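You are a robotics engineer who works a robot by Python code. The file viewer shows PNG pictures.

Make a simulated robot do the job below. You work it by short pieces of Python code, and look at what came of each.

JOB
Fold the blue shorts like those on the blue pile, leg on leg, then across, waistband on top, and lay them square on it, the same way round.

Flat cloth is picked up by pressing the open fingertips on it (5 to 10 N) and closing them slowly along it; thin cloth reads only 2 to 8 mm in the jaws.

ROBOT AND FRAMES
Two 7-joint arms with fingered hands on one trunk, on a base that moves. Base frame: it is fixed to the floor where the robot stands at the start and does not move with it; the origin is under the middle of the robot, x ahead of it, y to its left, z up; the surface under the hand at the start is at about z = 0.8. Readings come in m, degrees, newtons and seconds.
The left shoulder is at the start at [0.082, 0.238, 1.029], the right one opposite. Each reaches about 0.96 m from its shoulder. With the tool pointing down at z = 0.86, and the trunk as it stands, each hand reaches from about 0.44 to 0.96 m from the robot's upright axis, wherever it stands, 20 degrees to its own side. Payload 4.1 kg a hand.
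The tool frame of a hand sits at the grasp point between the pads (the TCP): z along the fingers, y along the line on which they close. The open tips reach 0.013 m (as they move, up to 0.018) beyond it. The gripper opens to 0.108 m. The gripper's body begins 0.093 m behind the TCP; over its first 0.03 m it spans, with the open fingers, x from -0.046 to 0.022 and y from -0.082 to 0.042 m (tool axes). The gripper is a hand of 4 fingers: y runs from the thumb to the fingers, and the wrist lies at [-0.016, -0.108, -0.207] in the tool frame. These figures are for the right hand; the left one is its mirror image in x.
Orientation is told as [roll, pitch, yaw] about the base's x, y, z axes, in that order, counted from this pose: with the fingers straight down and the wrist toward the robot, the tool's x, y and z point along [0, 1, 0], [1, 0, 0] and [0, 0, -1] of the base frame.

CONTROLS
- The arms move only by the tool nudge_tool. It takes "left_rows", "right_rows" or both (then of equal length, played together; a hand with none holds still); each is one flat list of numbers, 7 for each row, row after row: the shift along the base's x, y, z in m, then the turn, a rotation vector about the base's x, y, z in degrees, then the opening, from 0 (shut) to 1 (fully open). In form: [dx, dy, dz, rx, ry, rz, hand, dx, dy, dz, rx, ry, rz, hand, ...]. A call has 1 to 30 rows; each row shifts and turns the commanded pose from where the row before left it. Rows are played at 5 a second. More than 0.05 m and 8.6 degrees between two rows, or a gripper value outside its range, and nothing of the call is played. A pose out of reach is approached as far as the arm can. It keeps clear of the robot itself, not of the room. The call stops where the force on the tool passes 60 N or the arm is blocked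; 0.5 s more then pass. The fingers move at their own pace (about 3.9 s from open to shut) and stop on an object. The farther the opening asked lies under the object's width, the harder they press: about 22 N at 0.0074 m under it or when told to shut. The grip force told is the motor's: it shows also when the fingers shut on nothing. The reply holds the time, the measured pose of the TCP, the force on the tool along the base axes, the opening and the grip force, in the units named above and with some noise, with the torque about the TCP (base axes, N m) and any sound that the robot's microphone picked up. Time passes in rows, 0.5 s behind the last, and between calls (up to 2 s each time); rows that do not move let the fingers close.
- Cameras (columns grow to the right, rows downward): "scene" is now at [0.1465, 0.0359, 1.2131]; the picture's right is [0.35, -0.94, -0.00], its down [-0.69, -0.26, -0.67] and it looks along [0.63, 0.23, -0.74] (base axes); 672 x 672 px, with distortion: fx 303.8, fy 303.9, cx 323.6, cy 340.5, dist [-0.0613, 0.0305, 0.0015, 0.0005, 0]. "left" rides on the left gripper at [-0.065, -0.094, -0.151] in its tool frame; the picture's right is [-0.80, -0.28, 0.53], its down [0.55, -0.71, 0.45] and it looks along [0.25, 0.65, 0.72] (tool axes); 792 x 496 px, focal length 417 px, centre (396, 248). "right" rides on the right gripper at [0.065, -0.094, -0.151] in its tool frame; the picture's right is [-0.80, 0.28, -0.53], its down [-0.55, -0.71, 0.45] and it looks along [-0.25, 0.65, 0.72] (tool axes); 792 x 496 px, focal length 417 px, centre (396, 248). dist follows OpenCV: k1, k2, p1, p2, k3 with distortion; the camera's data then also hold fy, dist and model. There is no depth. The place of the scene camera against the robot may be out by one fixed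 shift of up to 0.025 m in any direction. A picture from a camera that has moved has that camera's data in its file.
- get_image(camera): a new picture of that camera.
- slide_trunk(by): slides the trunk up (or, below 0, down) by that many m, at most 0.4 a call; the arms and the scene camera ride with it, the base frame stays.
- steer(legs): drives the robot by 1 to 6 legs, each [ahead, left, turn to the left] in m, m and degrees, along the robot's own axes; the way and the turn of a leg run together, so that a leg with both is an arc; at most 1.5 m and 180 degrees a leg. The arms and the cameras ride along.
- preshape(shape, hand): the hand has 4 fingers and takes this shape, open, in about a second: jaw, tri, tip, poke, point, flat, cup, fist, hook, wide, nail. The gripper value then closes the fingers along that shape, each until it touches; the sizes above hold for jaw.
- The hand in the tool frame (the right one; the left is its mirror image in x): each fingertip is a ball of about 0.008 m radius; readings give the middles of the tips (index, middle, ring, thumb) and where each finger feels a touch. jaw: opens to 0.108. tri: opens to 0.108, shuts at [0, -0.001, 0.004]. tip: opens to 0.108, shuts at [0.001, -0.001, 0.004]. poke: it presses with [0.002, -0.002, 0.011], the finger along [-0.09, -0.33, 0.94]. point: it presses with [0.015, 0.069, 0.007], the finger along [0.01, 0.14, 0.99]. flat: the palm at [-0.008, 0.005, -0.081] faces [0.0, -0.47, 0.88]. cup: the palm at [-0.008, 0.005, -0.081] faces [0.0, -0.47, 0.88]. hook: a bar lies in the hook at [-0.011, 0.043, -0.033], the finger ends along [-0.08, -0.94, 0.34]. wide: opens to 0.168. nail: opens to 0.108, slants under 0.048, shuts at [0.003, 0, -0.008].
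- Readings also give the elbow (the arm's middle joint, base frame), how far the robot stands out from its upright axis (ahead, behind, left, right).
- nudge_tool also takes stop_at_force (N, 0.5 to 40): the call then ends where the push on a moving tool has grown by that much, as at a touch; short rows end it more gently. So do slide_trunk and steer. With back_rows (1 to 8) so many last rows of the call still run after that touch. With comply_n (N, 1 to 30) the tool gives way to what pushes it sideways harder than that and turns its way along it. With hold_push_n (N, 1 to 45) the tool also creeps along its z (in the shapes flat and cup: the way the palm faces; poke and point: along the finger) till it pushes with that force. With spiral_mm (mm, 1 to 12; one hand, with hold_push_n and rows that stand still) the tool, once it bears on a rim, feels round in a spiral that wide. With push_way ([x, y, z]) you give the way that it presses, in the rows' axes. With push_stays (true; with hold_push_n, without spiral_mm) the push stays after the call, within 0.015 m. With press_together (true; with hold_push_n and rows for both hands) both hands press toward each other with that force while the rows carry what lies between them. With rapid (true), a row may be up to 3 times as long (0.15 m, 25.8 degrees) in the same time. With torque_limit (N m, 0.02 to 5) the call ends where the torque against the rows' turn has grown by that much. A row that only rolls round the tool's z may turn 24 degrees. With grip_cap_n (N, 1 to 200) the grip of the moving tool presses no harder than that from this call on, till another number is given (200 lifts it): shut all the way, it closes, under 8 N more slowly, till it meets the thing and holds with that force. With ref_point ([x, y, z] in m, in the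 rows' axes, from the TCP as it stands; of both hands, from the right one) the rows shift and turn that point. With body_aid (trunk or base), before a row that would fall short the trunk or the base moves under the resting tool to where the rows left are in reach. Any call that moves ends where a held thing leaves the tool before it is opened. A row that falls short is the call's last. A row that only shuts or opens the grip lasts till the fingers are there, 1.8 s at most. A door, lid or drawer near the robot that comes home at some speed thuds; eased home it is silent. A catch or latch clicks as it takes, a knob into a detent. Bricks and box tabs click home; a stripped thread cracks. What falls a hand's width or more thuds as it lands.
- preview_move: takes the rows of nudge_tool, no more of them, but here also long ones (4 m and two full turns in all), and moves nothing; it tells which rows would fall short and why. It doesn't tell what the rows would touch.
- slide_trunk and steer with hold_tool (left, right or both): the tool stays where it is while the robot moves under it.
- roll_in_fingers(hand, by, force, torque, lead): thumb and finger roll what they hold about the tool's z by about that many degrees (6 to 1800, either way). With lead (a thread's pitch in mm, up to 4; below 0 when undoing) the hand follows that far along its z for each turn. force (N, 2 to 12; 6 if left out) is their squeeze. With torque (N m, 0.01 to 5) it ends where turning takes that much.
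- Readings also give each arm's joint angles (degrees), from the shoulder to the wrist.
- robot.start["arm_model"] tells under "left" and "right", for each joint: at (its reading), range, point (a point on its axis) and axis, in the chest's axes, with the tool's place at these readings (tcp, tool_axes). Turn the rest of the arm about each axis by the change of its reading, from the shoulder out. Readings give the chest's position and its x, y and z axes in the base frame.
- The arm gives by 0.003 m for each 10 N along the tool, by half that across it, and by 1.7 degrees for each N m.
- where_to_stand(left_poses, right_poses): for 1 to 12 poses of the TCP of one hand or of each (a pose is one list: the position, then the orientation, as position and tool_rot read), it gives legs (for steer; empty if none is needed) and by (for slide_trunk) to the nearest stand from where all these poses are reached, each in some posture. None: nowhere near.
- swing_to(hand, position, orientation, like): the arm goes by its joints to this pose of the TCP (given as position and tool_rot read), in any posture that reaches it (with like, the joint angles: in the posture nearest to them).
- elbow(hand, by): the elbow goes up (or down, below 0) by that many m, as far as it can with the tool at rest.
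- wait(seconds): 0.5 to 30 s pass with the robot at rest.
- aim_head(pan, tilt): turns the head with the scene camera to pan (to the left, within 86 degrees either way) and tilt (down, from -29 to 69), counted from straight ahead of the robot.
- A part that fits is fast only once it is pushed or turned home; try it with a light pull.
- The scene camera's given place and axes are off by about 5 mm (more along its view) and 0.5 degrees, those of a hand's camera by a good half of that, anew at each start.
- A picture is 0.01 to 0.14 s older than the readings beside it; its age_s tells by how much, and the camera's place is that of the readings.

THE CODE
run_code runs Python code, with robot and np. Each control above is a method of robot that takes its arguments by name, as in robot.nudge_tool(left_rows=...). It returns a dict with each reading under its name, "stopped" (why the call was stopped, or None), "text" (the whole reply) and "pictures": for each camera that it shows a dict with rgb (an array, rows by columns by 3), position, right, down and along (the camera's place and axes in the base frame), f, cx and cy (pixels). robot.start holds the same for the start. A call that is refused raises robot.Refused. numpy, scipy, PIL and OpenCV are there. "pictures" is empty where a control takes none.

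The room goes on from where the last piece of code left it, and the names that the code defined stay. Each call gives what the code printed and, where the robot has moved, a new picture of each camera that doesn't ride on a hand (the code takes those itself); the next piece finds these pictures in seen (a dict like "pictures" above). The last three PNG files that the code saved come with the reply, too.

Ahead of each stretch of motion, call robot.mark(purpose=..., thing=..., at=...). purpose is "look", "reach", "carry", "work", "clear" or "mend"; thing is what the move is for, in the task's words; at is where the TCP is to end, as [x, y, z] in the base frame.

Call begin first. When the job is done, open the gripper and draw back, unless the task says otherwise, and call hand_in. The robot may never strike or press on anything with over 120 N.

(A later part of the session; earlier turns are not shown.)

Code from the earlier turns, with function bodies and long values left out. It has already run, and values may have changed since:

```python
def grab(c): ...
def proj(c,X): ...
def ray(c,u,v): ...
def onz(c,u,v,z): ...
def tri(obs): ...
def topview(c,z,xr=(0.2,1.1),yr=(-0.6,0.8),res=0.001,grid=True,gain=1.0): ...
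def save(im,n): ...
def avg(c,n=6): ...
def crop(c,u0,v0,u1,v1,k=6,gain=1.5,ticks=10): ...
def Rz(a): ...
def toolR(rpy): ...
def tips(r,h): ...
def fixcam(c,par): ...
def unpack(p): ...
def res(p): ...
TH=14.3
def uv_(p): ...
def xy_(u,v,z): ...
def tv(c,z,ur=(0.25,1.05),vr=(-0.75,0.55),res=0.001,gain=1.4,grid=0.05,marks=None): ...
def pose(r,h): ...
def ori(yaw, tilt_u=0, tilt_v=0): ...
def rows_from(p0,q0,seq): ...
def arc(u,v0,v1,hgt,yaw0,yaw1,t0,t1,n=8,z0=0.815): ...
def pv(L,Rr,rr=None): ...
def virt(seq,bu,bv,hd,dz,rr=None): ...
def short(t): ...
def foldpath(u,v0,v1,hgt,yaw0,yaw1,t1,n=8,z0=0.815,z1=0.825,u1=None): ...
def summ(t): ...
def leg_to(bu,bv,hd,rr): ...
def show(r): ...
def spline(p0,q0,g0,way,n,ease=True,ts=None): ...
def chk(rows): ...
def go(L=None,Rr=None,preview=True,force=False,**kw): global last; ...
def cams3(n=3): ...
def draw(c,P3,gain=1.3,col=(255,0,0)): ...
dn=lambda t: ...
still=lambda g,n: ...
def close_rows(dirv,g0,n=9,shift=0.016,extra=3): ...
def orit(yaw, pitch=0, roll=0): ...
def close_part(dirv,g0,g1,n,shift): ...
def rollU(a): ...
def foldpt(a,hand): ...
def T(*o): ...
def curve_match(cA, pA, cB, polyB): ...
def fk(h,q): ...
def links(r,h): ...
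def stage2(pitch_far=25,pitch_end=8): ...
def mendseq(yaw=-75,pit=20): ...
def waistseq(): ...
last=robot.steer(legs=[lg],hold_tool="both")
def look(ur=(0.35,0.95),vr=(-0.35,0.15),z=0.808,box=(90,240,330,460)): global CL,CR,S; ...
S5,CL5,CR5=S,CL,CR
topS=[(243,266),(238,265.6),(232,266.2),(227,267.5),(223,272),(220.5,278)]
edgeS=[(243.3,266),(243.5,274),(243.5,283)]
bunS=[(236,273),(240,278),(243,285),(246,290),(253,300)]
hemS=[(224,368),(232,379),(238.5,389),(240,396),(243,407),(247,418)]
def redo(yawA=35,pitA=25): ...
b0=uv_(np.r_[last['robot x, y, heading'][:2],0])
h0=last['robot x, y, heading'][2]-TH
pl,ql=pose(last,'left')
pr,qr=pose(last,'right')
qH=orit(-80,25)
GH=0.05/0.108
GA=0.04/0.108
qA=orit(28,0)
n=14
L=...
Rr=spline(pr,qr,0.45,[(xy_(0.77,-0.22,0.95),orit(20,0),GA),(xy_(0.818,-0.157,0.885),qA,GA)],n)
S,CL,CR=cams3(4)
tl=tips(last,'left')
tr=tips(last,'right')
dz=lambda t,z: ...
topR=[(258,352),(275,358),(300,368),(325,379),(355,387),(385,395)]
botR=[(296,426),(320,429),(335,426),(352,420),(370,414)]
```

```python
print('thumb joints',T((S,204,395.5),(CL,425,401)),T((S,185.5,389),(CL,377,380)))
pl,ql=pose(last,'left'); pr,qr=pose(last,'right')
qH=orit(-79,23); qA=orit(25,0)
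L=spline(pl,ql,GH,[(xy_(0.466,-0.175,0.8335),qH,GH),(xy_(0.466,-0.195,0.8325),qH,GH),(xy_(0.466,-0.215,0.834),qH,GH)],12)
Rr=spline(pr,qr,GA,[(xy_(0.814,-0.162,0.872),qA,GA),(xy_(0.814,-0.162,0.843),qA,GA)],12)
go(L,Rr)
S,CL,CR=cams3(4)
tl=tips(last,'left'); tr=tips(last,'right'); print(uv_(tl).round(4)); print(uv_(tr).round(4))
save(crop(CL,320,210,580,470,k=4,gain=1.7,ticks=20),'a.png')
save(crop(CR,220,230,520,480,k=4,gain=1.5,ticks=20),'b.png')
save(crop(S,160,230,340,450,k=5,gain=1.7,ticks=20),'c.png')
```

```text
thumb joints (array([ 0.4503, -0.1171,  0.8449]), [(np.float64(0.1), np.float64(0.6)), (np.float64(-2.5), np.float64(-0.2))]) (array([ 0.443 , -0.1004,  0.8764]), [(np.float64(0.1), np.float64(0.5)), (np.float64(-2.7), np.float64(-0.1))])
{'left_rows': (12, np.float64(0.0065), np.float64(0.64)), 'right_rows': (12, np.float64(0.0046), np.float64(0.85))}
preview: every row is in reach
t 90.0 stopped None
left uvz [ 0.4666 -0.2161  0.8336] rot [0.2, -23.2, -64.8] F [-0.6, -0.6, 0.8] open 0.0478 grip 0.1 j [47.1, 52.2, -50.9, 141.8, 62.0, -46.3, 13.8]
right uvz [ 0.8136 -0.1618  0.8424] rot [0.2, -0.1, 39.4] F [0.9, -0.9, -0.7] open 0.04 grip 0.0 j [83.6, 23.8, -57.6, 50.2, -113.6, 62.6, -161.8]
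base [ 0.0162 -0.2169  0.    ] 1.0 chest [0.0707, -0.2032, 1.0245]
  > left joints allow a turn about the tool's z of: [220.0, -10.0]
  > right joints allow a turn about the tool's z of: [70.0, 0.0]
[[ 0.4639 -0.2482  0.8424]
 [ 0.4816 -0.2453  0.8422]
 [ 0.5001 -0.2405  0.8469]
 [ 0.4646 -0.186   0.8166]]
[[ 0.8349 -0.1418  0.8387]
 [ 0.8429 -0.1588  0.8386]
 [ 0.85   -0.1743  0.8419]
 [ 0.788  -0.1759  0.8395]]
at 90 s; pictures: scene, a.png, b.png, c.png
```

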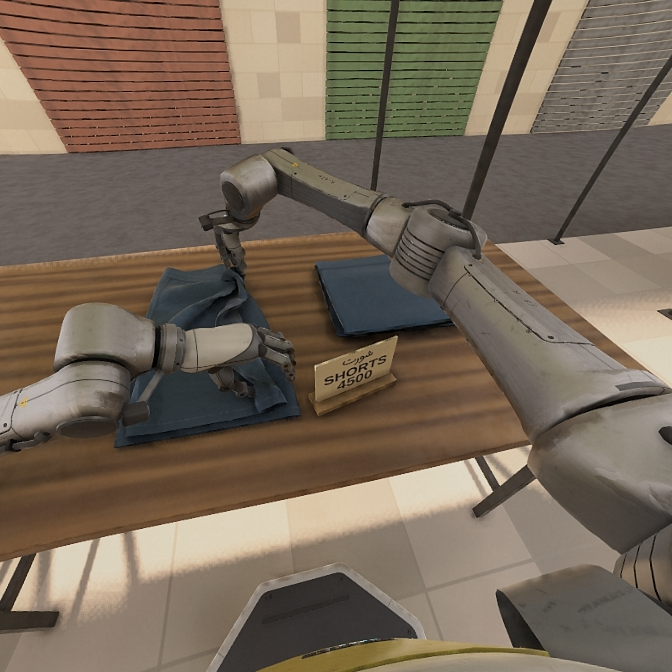

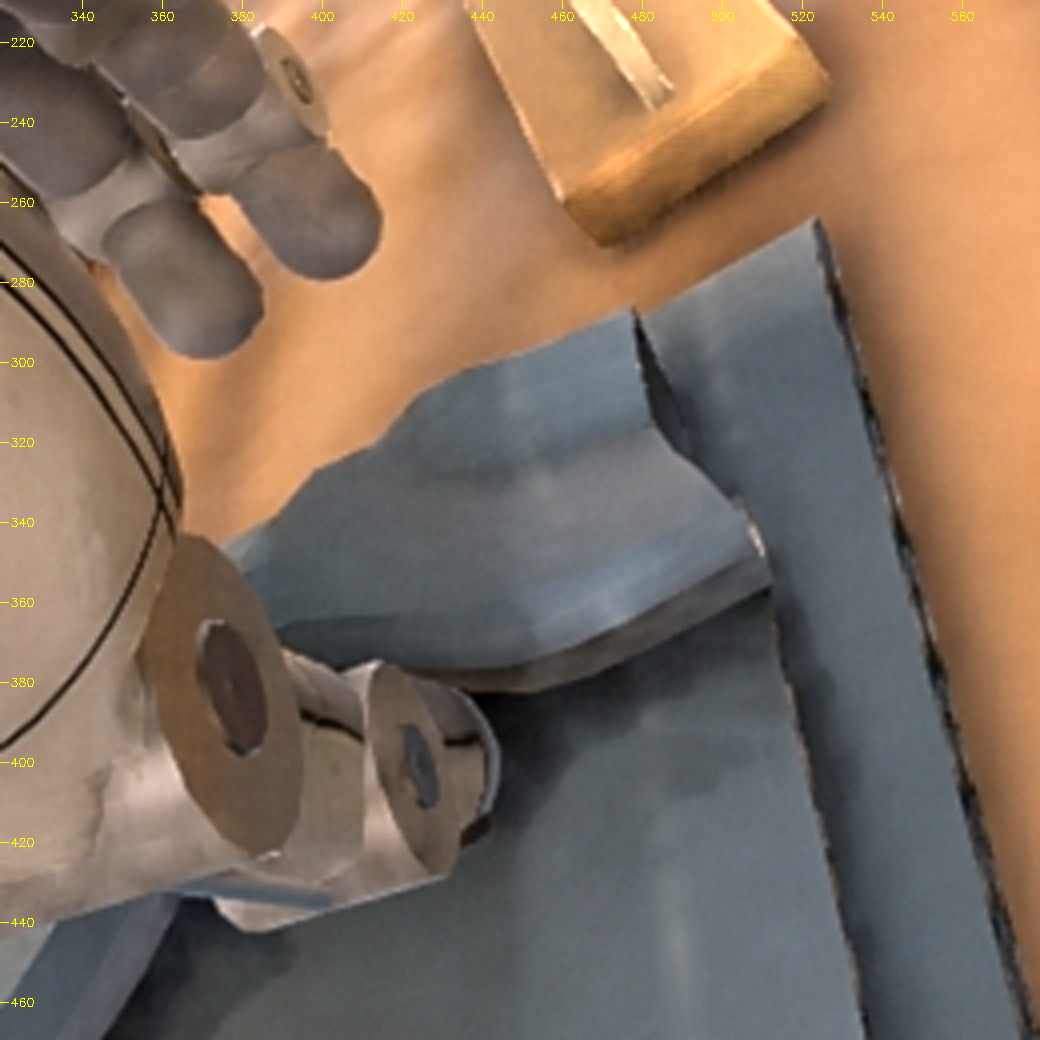

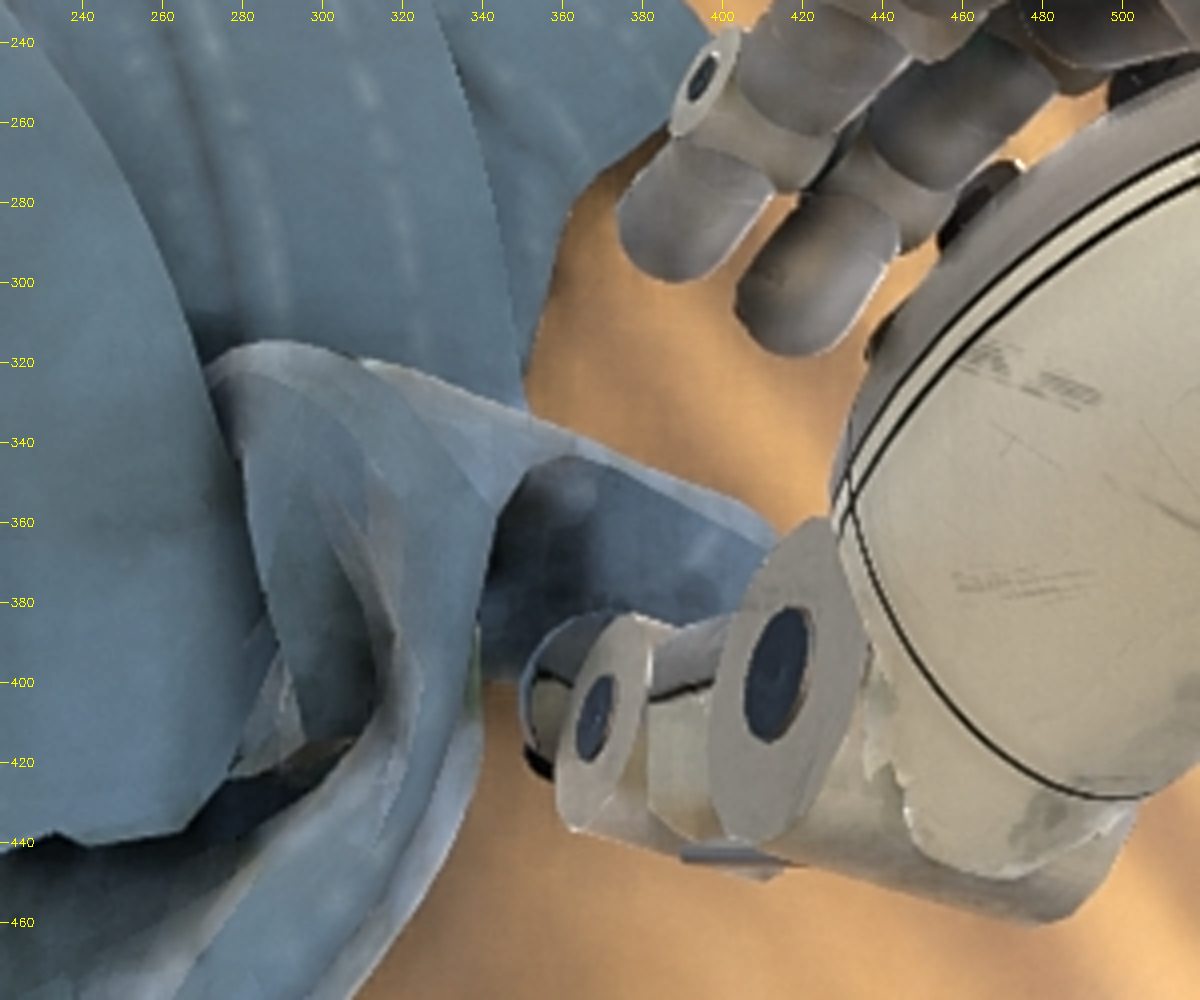

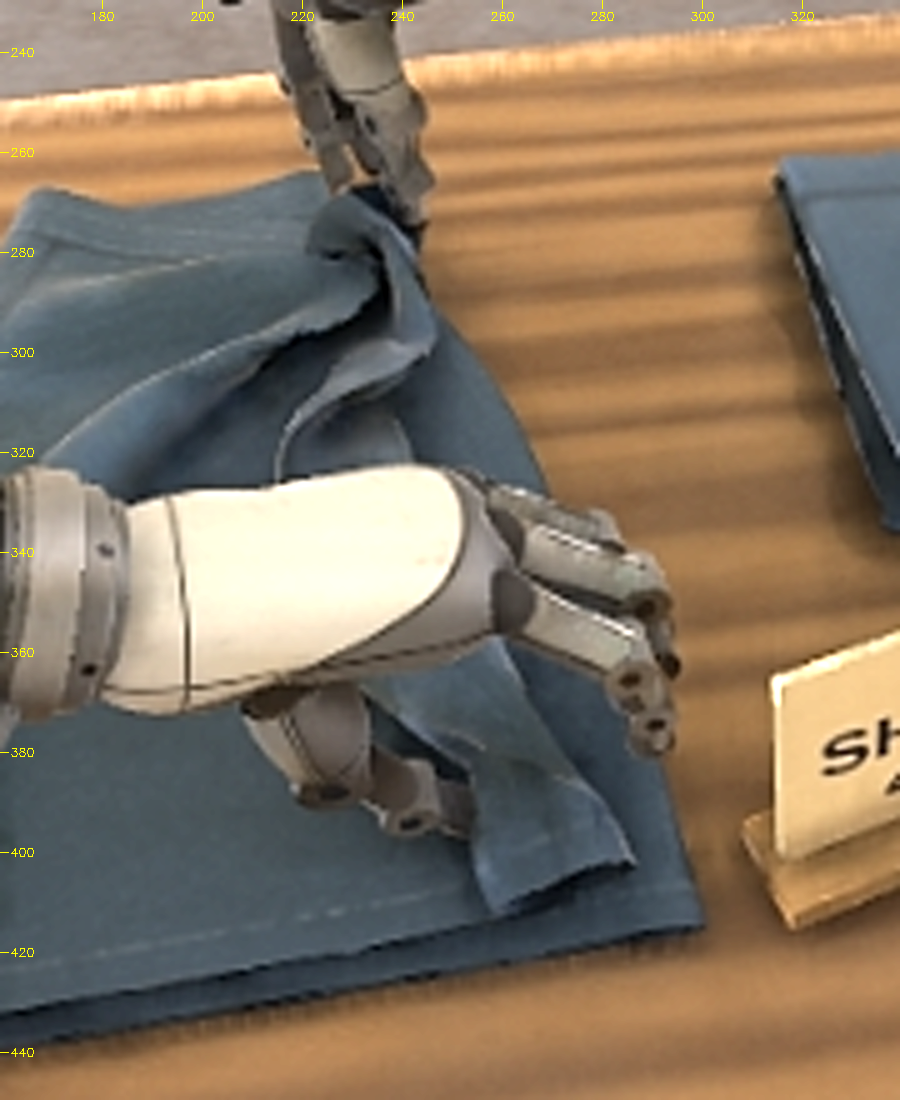

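```python
pl,ql=pose(last,'left'); pr,qr=pose(last,'right')
def tcp_from_thumb(th,q,g):
    return th+q.apply([1,0,0])*(0.0065+0.054*g)+q.apply([0,0,1])*0.003
n=10
L=[];Rr=[]
for i in range(1,n+1):
    s=i/n
    g=GH*(1-0.45*s)
    th=xy_(0.4646,-0.186-0.018*min(1,s*1.2),0.8166+0.03*s)
    L.append((tcp_from_thumb(th,qH,g),qH,g))
    Rr.append((pr+qA.apply([-0.009,0,0])*s+np.array([0,0,-0.004])*min(1,2*s),qA,GA*(1-s)))
go(L,Rr)
S,CL,CR=cams3(4)
tl=tips(last,'left'); tr=tips(last,'right'); print(uv_(tl).round(4)); print(uv_(tr).round(4))
save(crop(CL,320,210,580,470,k=4,gain=1.7,ticks=20),'a.png')
save(crop(CR,220,230,520,480,k=4,gain=1.5,ticks=20),'b.png')
save(crop(S,160,230,340,450,k=5,gain=1.7,ticks=20),'c.png')
```

```text
{'left_rows': (10, np.float64(0.0036), np.float64(0.27)), 'right_rows': (10, np.float64(0.0012), np.float64(0.25))}
preview: every row is in reach
t 92.6 stopped None
left uvz [ 0.4678 -0.221   0.8581] rot [-0.3, -23.0, -64.5] F [-1.3, 0.1, -1.0] open 0.0269 grip 0.0 j [50.4, 52.2, -49.5, 142.0, 64.7, -47.5, 16.1]
right uvz [ 0.8047 -0.1666  0.8382] rot [0.1, -0.1, 38.9] F [0.5, -1.2, -2.1] open 0.0065 grip 22.0 j [82.8, 25.4, -58.3, 53.9, -114.3, 63.1, -159.0]
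base [ 0.0162 -0.2169  0.    ] 1.0 chest [0.0707, -0.2033, 1.0245]
  > left joints allow a turn about the tool's z of: [210.0, -10.0]
  > right joints allow a turn about the tool's z of: [80.0, 0.0]
[[ 0.4635 -0.242   0.8621]
 [ 0.4822 -0.2391  0.8627]
 [ 0.4999 -0.2346  0.8665]
 [ 0.4656 -0.2038  0.8478]]
[[ 0.8092 -0.1544  0.8338]
 [ 0.8163 -0.1715  0.8364]
 [ 0.8215 -0.188   0.8386]
 [ 0.8003 -0.1671  0.838 ]]
at 93 s; pictures: scene, a.png, b.png, c.png
```

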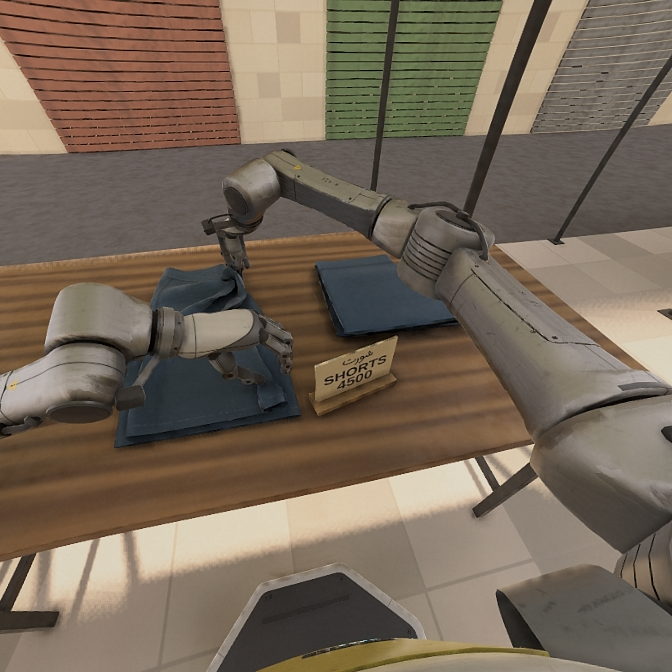

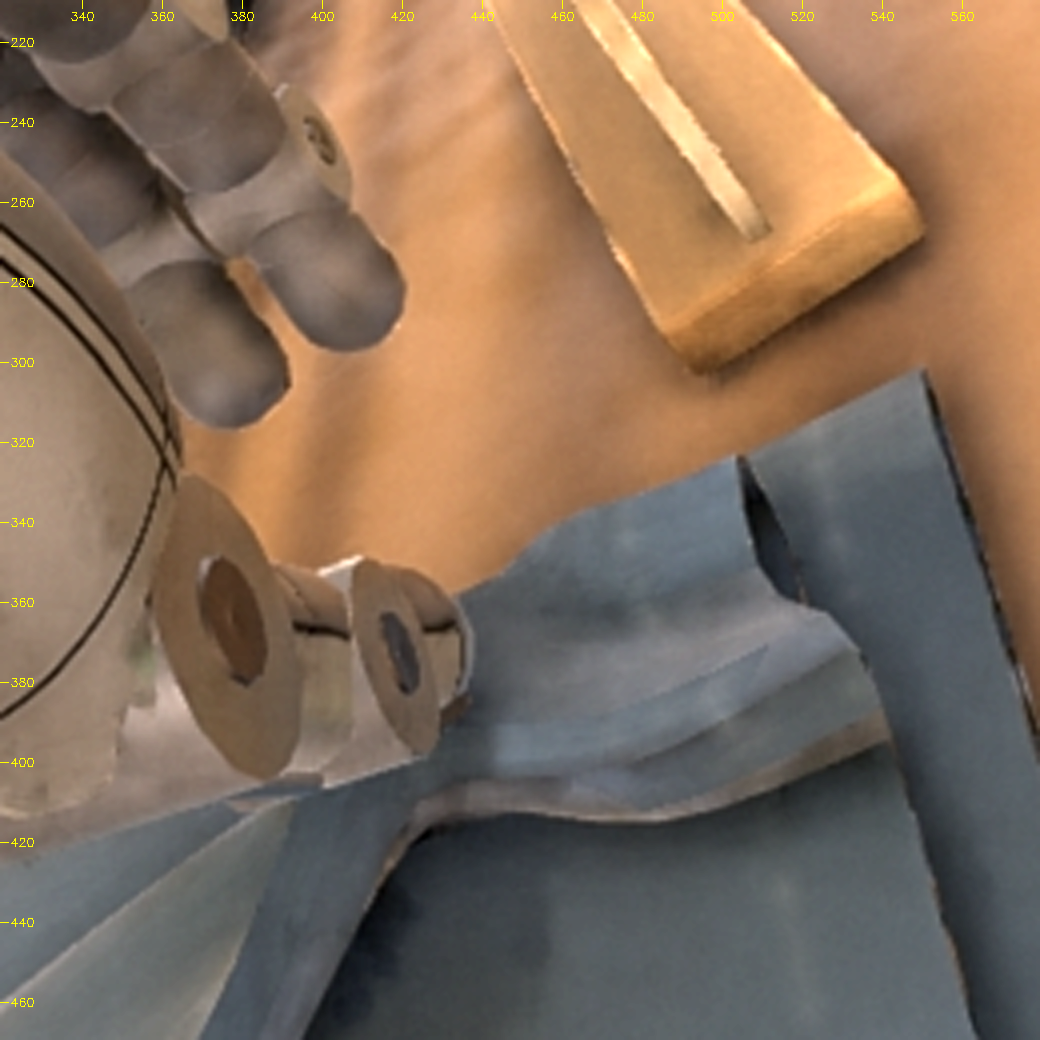

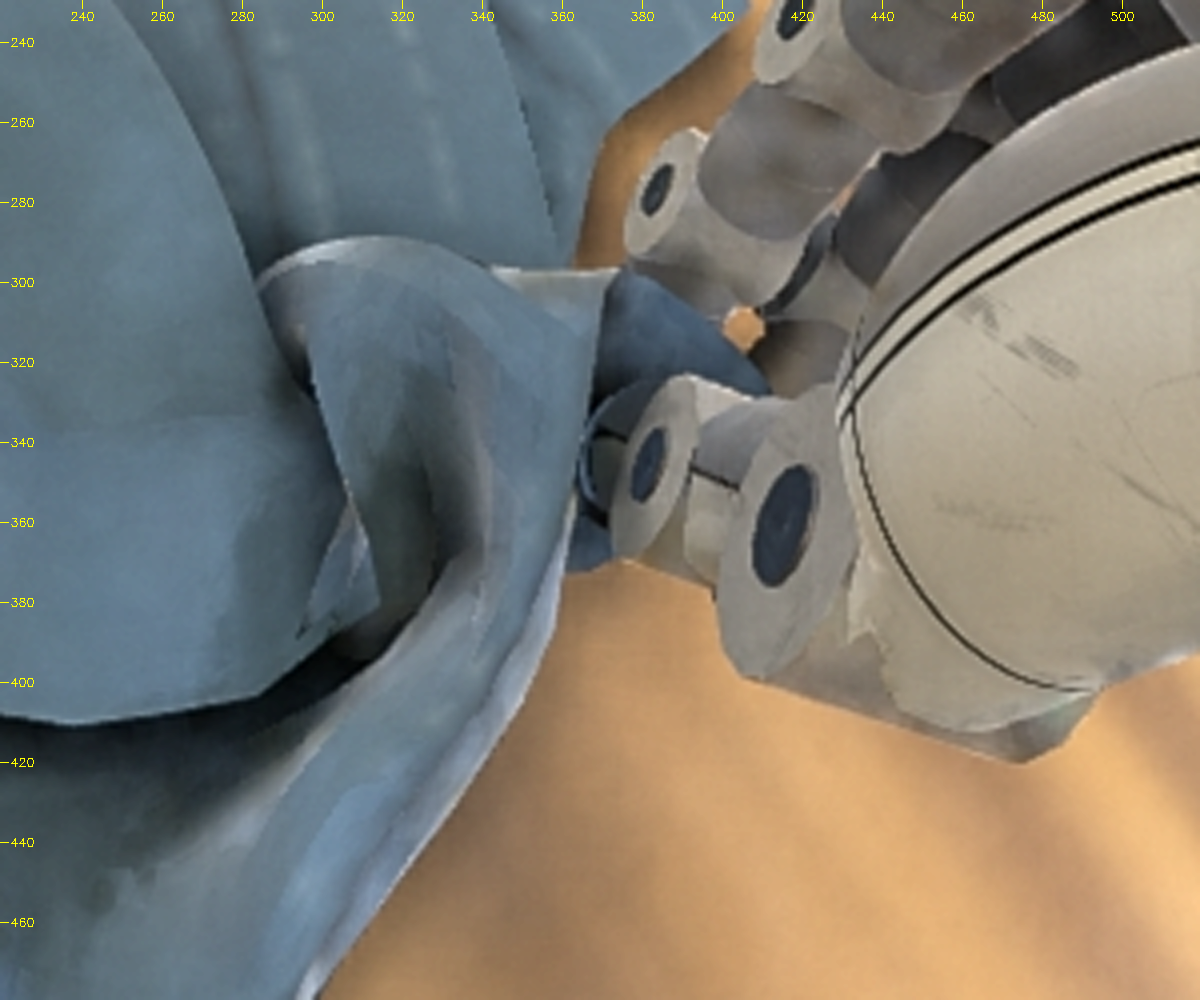

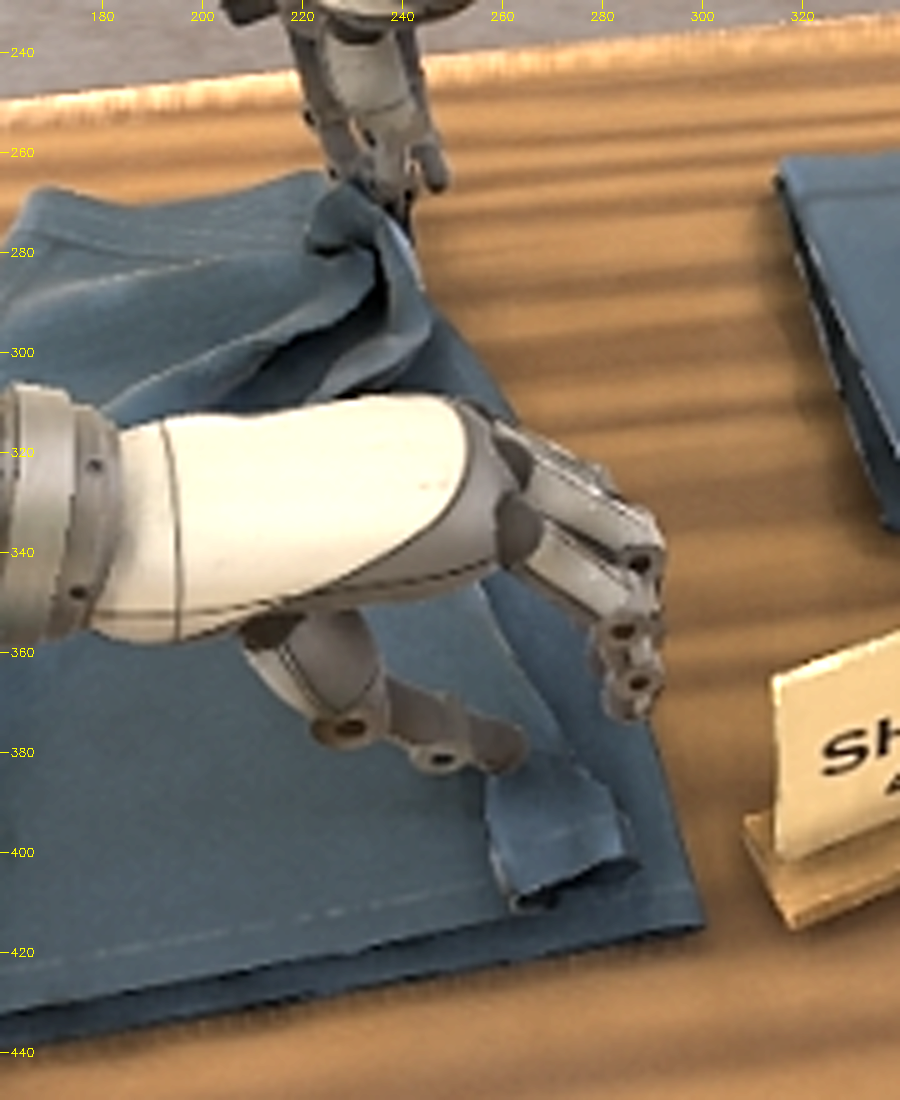

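```python
hemS2=[(256,386),(256.5,392),(258,402),(262,411),(266,411.5)]
for p in [(540,395),(510,408),(485,415),(455,413),(430,415),(420,425),(405,450)]: print('hem',p,curve_match(CL,p,S,hemS2),[uv_(onz(CL,*p,z)).round(3)[:2] for z in (0.812,0.825)])
print(T((CL,504,323),(S,284,400.5)))
```

```text
hem (540, 395) (array([ 0.4257, -0.199 ,  0.8135]), np.float64(1.2)) [array([ 0.426, -0.2  ]), array([ 0.422, -0.19 ])]
hem (510, 408) (array([ 0.4385, -0.196 ,  0.8155]), np.float64(0.0)) [array([ 0.44 , -0.199]), array([ 0.434, -0.189])]
hem (485, 415) (array([ 0.4485, -0.1942,  0.8185]), np.float64(0.1)) [array([ 0.452, -0.199]), array([ 0.445, -0.189])]
hem (455, 413) (array([ 0.4583, -0.1938,  0.826 ]), np.float64(0.1)) [array([ 0.467, -0.205]), array([ 0.459, -0.195])]
hem (430, 415) (array([ 0.4684, -0.194 ,  0.8295]), np.float64(1.2)) [array([ 0.481, -0.208]), array([ 0.472, -0.198])]
hem (420, 425) (array([ 0.4756, -0.1932,  0.8265]), np.float64(3.6)) [array([ 0.487, -0.205]), array([ 0.477, -0.194])]
hem (405, 450) (array([ 0.4911, -0.1913,  0.816 ]), np.float64(7.0)) [array([ 0.494, -0.194]), array([ 0.484, -0.185])]
(array([ 0.4331, -0.2353,  0.8233]), [(np.float64(-1.8), np.float64(-0.3)), (np.float64(-0.0), np.float64(0.6))])
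at 93 s; pictures: none, as the robot has not moved
```

```python
pl,ql=pose(last,'left')
GH=0.04/0.108
ways=[(tcp_from_thumb(xy_(0.467,-0.178,0.84),qH,0.32),qH,0.32),(tcp_from_thumb(xy_(0.467,-0.176,0.8175),qH,GH),qH,GH),(tcp_from_thumb(xy_(0.467,-0.197,0.8155),qH,GH),qH,GH)]
L=spline(pl,ql,0.25,ways,10,ease=False)
for s in np.linspace(0,1,9)[1:]:
    g=GH*(1-s); L.append((tcp_from_thumb(xy_(0.467,-0.197-0.004*s,0.8155+0.002*s),qH,g),qH,g))
L+=[L[-1]]*2
go(L,None)
S,CL,CR=cams3(4)
tl=tips(last,'left'); print(uv_(tl).round(4))
save(crop(CL,320,210,580,470,k=4,gain=1.7,ticks=20),'a.png')
save(crop(S,160,230,340,450,k=5,gain=1.7,ticks=20),'c.png')
```

```text
{'left_rows': (20, np.float64(0.0095), np.float64(0.08))}
preview: every row is in reach
t 97.5 stopped None
left uvz [ 0.4671 -0.2054  0.8232] rot [0.3, -22.9, -64.8] F [-1.6, -1.4, 3.1] open 0.0 grip 21.8 j [45.6, 53.7, -51.1, 141.7, 62.7, -45.0, 11.6]
right uvz [ 0.8046 -0.1664  0.8384] rot [0.1, -0.1, 38.9] F [0.6, -1.1, -2.1] open 0.0004 grip 22.2 j [82.8, 25.4, -58.2, 53.8, -114.3, 63.1, -159.1]
base [ 0.0162 -0.2169  0.    ] 1.0 chest [0.0704, -0.2033, 1.0245]
  > left_mean force: [-1.12, -1.57, 2.92]
  > right_mean force: [0.54, -1.15, -2.11]
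  > left joints allow a turn about the tool's z of: [220.0, -10.0]
[[ 0.4598 -0.2111  0.8196]
 [ 0.4778 -0.2094  0.8199]
 [ 0.495  -0.2004  0.8229]
 [ 0.464  -0.1966  0.8157]]
at 98 s; pictures: scene, a.png, c.png
```

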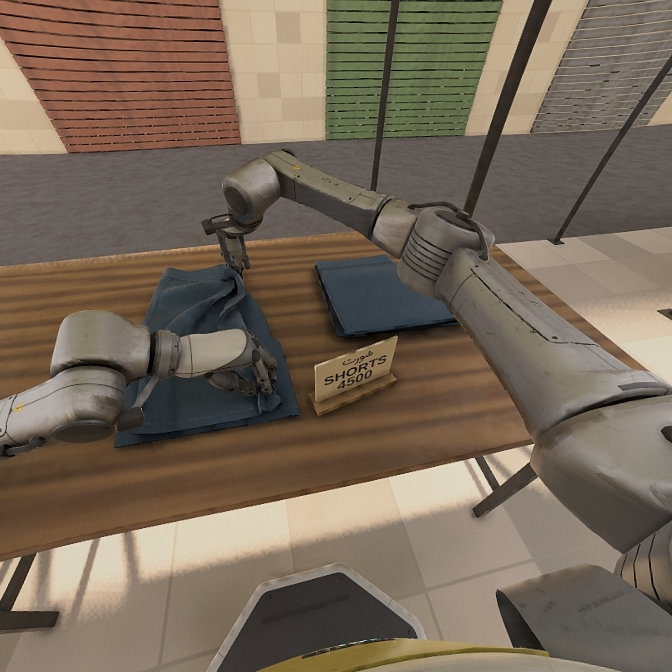

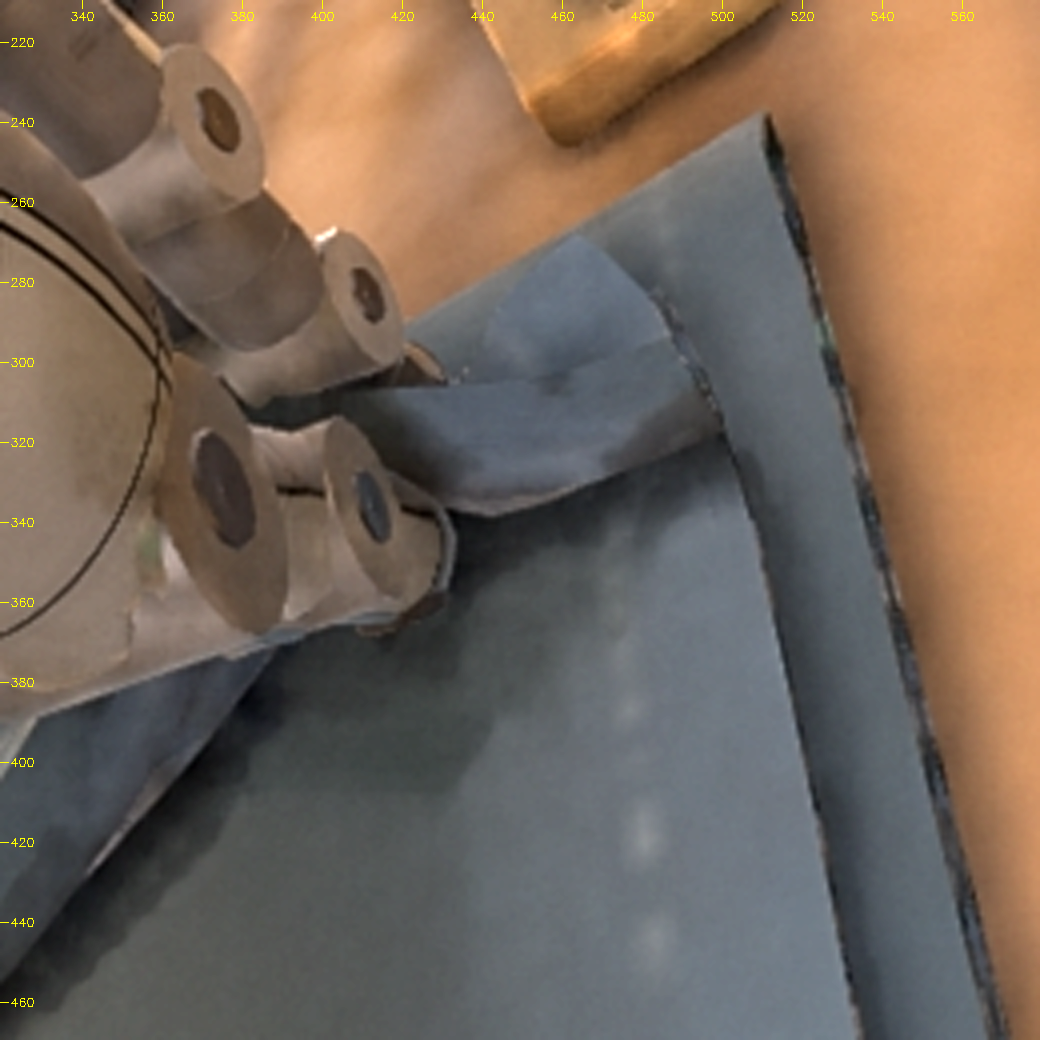

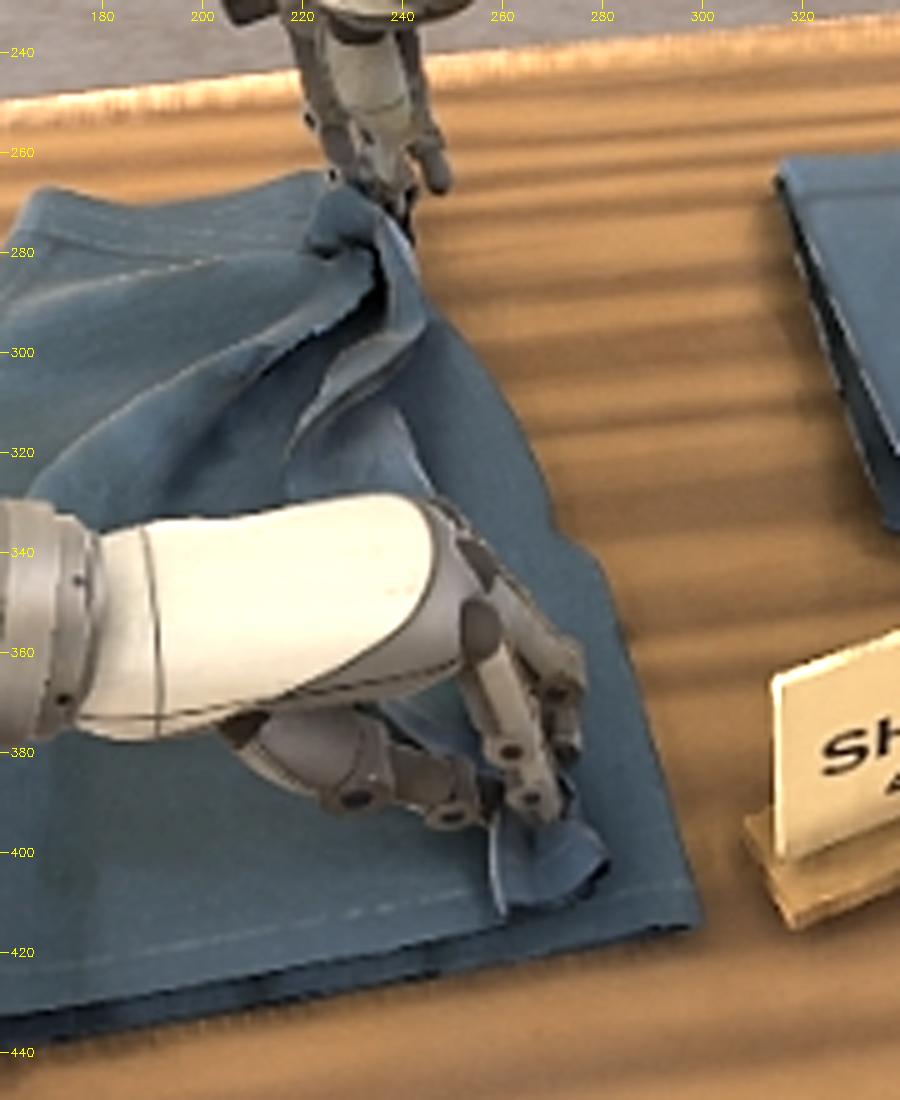

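```python
pl,ql=pose(last,'left'); pr,qr=pose(last,'right')
robot.mark(purpose="mend",thing="blue shorts: lift the top leg by its edge and lay it flat again",at=[float(x) for x in xy_(0.46,-0.225,0.83)])
n=9
L=spline(pl,ql,0,[(xy_(0.464,-0.203,0.85),orit(-78,20),0),(xy_(0.46,-0.175,0.89),orit(-76,16),0)],n)
Rr=spline(pr,qr,0,[(xy_(0.825,-0.15,0.856),orit(25,6),0),(xy_(0.856,-0.105,0.88),orit(25,16),0)],n)
go(L,Rr)
look(box=(90,200,330,460))
```

```text
{'left_rows': (9, np.float64(0.0105), np.float64(1.06)), 'right_rows': (9, np.float64(0.0127), np.float64(2.19))}
preview: every row is in reach
t 100.3 stopped stopped in row 8 (left hand): the arm was blocked (forearm on something outside); the commanded pose is now the measured one
left uvz [ 0.4641 -0.191   0.878 ] rot [0.9, -17.4, -62.5] F [0.4, -0.3, -0.8] open 0.0 grip 21.7 j [45.0, 46.2, -33.7, 144.3, 71.0, -67.3, 14.1]
right uvz [ 0.8442 -0.1267  0.8716] rot [-0.4, -11.7, 39.5] F [1.7, -0.8, -1.2] open 0.0004 grip 22.6 j [84.4, 21.3, -55.9, 49.1, -120.8, 53.4, -158.5]
base [ 0.016  -0.2172  0.    ] 1.0 chest [0.0692, -0.2059, 1.0248]
  > left joints allow a turn about the tool's z of: [210.0, 0.0]
  > right joints allow a turn about the tool's z of: [70.0, 0.0]
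  > the left forearm leant on something, up to 78 N
  > hardest press of base, trunk or arm so far: 55 N
  > stops so far: 1
  > stopped in row 8 (left hand): the arm was blocked (forearm on something outside); the commanded pose is now the measured one
at 101 s; hardest press of base, trunk or arm so far: 55 N; pictures: scene, a.png, b.png, c.png
```

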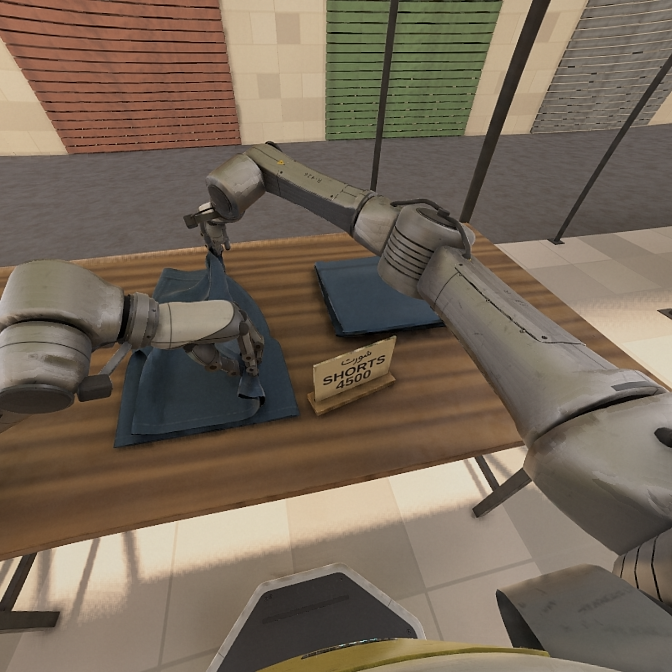

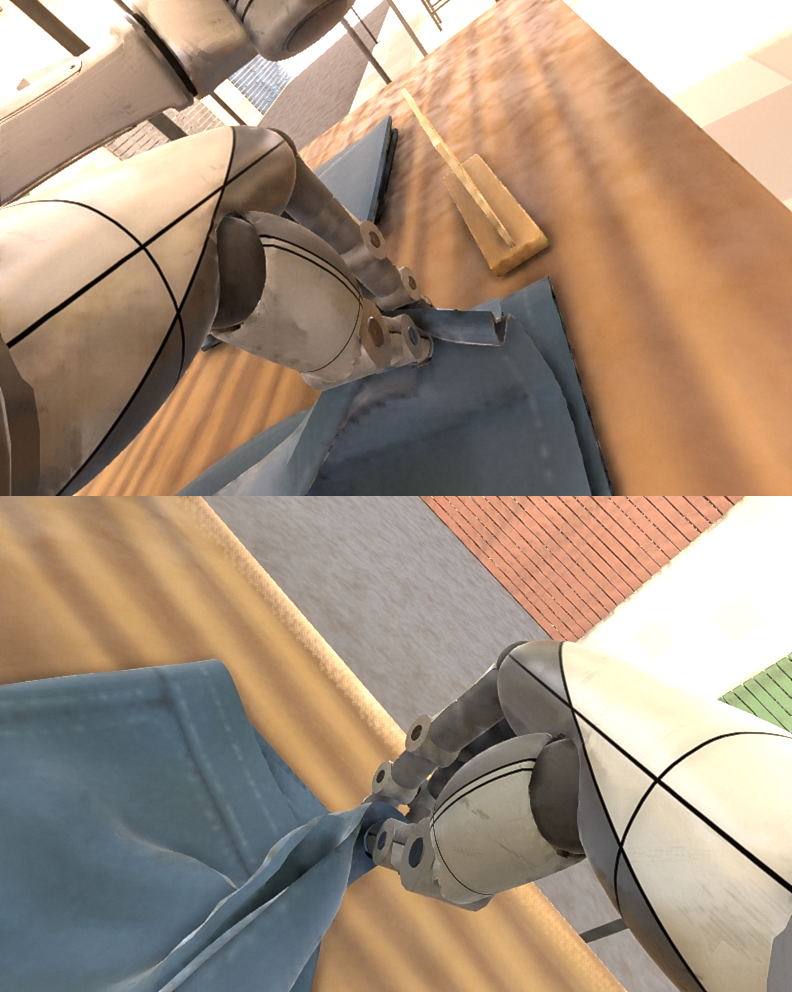

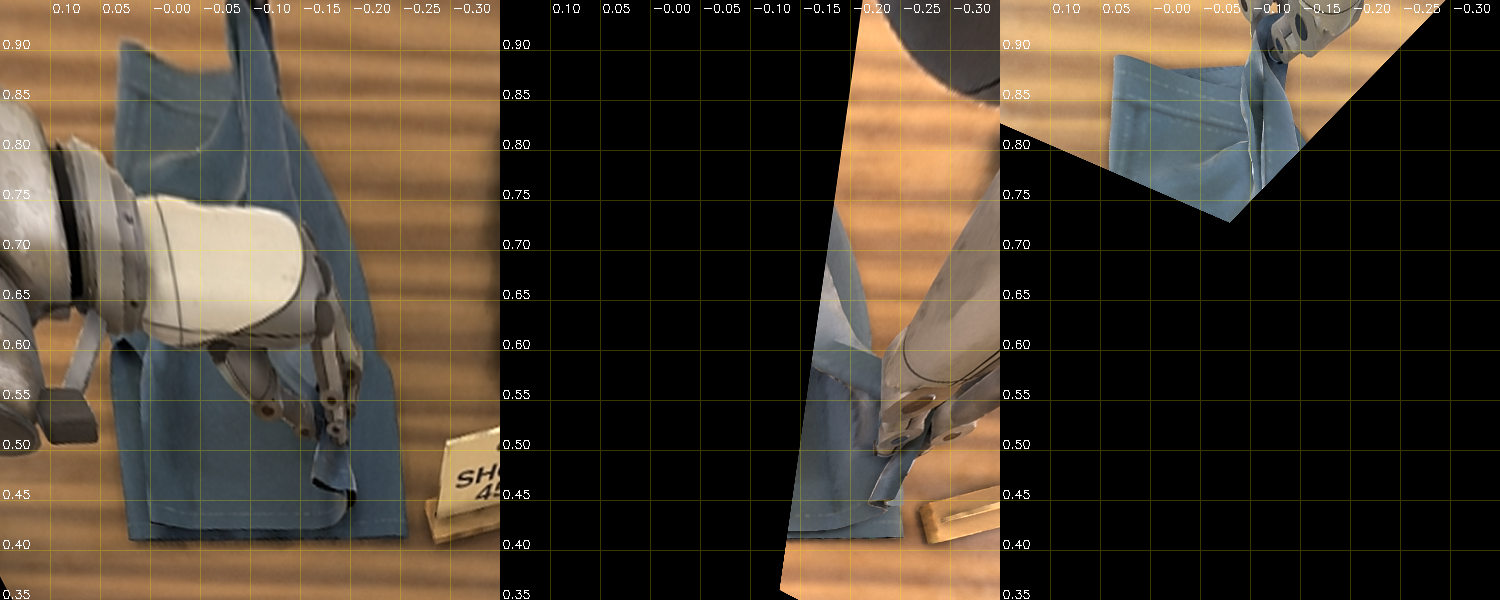

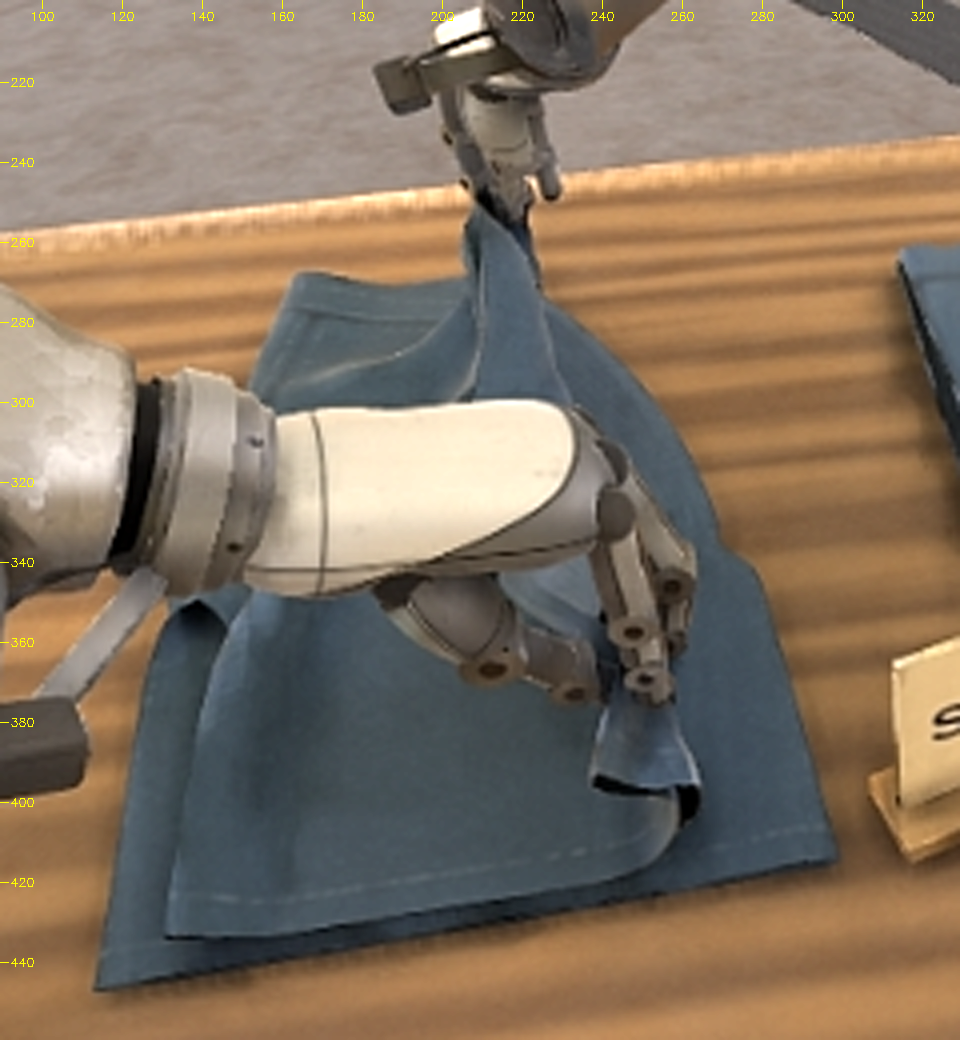

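```python
print(last['text'])
print(links(last,'left').round(3)); print(links(last,'right').round(3))
print(uv_(np.array(last['left_elbow'])))
```

```text
time_s: 100.3
left_position: [0.4969, -0.0704, 0.878]
left_tool_rot: [0.9, -17.4, -62.5]
left_wrist_force: [0.4, -0.3, -0.8]
left_torque: [-0.25, 0.29, -0.2]
left_opening: 0.0
left_finger_force: 21.7
left_shape: jaw
left_fingertips: [[-0.0083, 0.0024, 0.0049], [0.0066, 0.0029, 0.0061], [0.0283, 0.0002, 0.0006], [-0.0007, -0.01, 0.0045]]
left_joint angles: [45.0, 46.2, -33.7, 144.3, 71.0, -67.3, 14.1]
left_elbow: [0.278, 0.335, 0.867]
right_position: [0.8493, 0.0857, 0.8716]
right_tool_rot: [-0.4, -11.7, 39.5]
right_wrist_force: [1.7, -0.8, -1.2]
right_torque: [0.2, 0.25, 0.21]
right_opening: 0.0004
right_finger_force: 22.6
right_shape: jaw
right_fingertips: [[0.0101, 0.0093, 0.0043], [-0.0101, 0.0074, 0.0026], [-0.0269, 0.0022, 0.0005], [0.0018, -0.0028, 0.0013]]
right_joint angles: [84.4, 21.3, -55.9, 49.1, -120.8, 53.4, -158.5]
right_elbow: [0.588, -0.313, 1.025]
left joints allow a turn about the tool's z of: [210.0, 0.0]
right joints allow a turn about the tool's z of: [70.0, 0.0]
the left forearm leant on something, up to 78 N
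trunk travel left (down, up): [-0.532, 0.408]
robot x, y, heading: [0.0691, -0.2065, 15.3]
stands out: [0.88, 0.29, 0.55, 0.32]
chest position: [0.0692, -0.2059, 1.0248]
chest axes: [[0.965, 0.2622, -0.0028], [-0.2622, 0.965, 0.0011], [0.003, -0.0004, 1.0]]
head pan, tilt: [-12.0, 45.0]
hardest press of base, trunk or arm so far: 55 N
stops so far: 1
stopped in row 8 (left hand): the arm was blocked (forearm on something outside); the commanded pose is now the measured one
[[ 0.08  -0.051  1.025]
 [ 0.094  0.021  1.032]
 [ 0.164  0.096  0.981]
 [ 0.352  0.254  0.869]
 [ 0.38   0.16   0.919]
 [ 0.435 -0.028  1.046]
 [ 0.446 -0.072  1.014]
 [ 0.461 -0.192  0.88 ]]
[[ 0.085 -0.382  1.025]
 [ 0.108 -0.45   1.043]
 [ 0.222 -0.459  1.035]
 [ 0.492 -0.451  1.025]
 [ 0.59  -0.402  1.035]
 [ 0.713 -0.204  1.055]
 [ 0.75  -0.187  1.019]
 [ 0.841 -0.128  0.875]]
[0.35213104 0.25595454 0.867     ]
at 101 s; hardest press of base, trunk or arm so far: 55 N; pictures: none, as the robot has not moved
```

```python
robot.mark(purpose="mend",thing="left arm: elbow up and clear of the table",at=last['left_position'])
last=robot.elbow(hand='left',by=0.17); show(last)
print(links(last,'left').round(3))
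```

```text
t 101.7 stopped None
left uvz [ 0.4654 -0.1889  0.8779] rot [0.8, -17.5, -62.5] F [-0.8, 0.1, -0.2] open 0.0 grip 22.1 j [45.5, 47.0, -34.3, 144.4, 71.1, -66.4, 14.5]
right uvz [ 0.8448 -0.1254  0.8725] rot [-0.5, -11.6, 39.5] F [0.5, -1.5, -1.5] open 0.0004 grip 22.1 j [84.6, 21.6, -55.9, 49.6, -120.8, 53.7, -158.2]
base [ 0.0163 -0.2167  0.    ] 1.0 chest [0.0706, -0.2032, 1.0242]
  > left hand out of reach, approached as far as the arm can: row 1
  > the left forearm leant on something, up to 22 N
  > hardest press of base, trunk or arm so far: 55 N
  > stops so far: 1
[[ 0.082 -0.049  1.024]
 [ 0.096  0.023  1.031]
 [ 0.166  0.099  0.981]
 [ 0.354  0.259  0.872]
 [ 0.382  0.165  0.921]
 [ 0.437 -0.026  1.045]
 [ 0.448 -0.069  1.013]
 [ 0.462 -0.19   0.88 ]]
at 102 s; hardest press of base, trunk or arm so far: 55 N; pictures: scene
```

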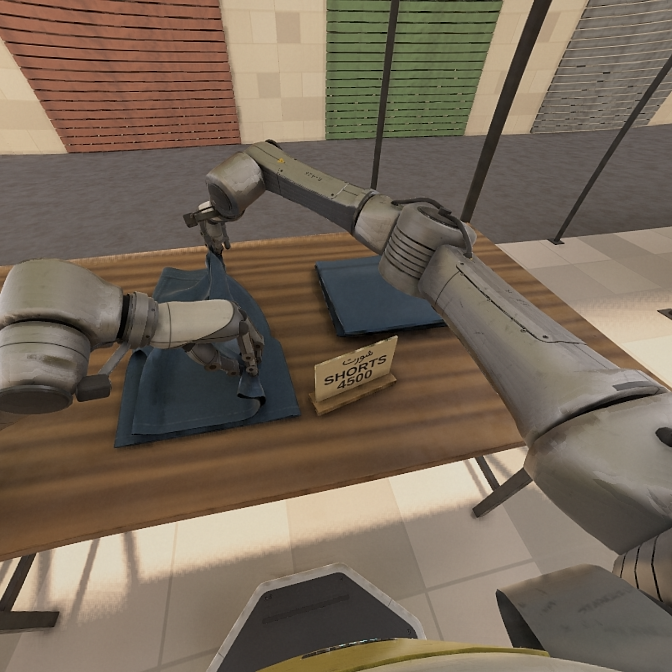

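```python
robot.mark(purpose="mend",thing="left arm clear of the table",at=[float(x) for x in np.array(last['left_position'])+[0,0,0.07]])
last=robot.slide_trunk(by=0.07,hold_tool="right"); show(last)
print(links(last,'left').round(3)); print(links(last,'right').round(3))
```

```text
t 103.5 stopped None
left uvz [ 0.4652 -0.1886  0.9472] rot [0.7, -17.5, -62.5] F [-0.2, 0.3, -1.0] open 0.0 grip 22.1 j [45.6, 47.2, -34.5, 144.5, 71.1, -66.2, 14.6]
right uvz [ 0.8455 -0.1251  0.8713] rot [-0.4, -11.5, 39.5] F [1.0, -1.7, -1.7] open 0.0004 grip 21.5 j [79.7, 19.8, -57.9, 48.7, -123.9, 48.4, -157.0]
base [ 0.0162 -0.2169  0.    ] 1.0 chest [0.0711, -0.2029, 1.0941]
  > hardest press of base, trunk or arm so far: 55 N
  > stops so far: 1
[[ 0.083 -0.049  1.094]
 [ 0.097  0.023  1.101]
 [ 0.167  0.1    1.051]
 [ 0.355  0.26   0.942]
 [ 0.382  0.165  0.991]
 [ 0.437 -0.026  1.114]
 [ 0.448 -0.069  1.082]
 [ 0.462 -0.19   0.949]]
[[ 0.088 -0.38   1.094]
 [ 0.11  -0.448  1.111]
 [ 0.223 -0.457  1.093]
 [ 0.491 -0.449  1.058]
 [ 0.589 -0.4    1.058]
 [ 0.715 -0.203  1.056]
 [ 0.752 -0.185  1.019]
 [ 0.843 -0.126  0.875]]
at 104 s; hardest press of base, trunk or arm so far: 55 N; pictures: scene
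```

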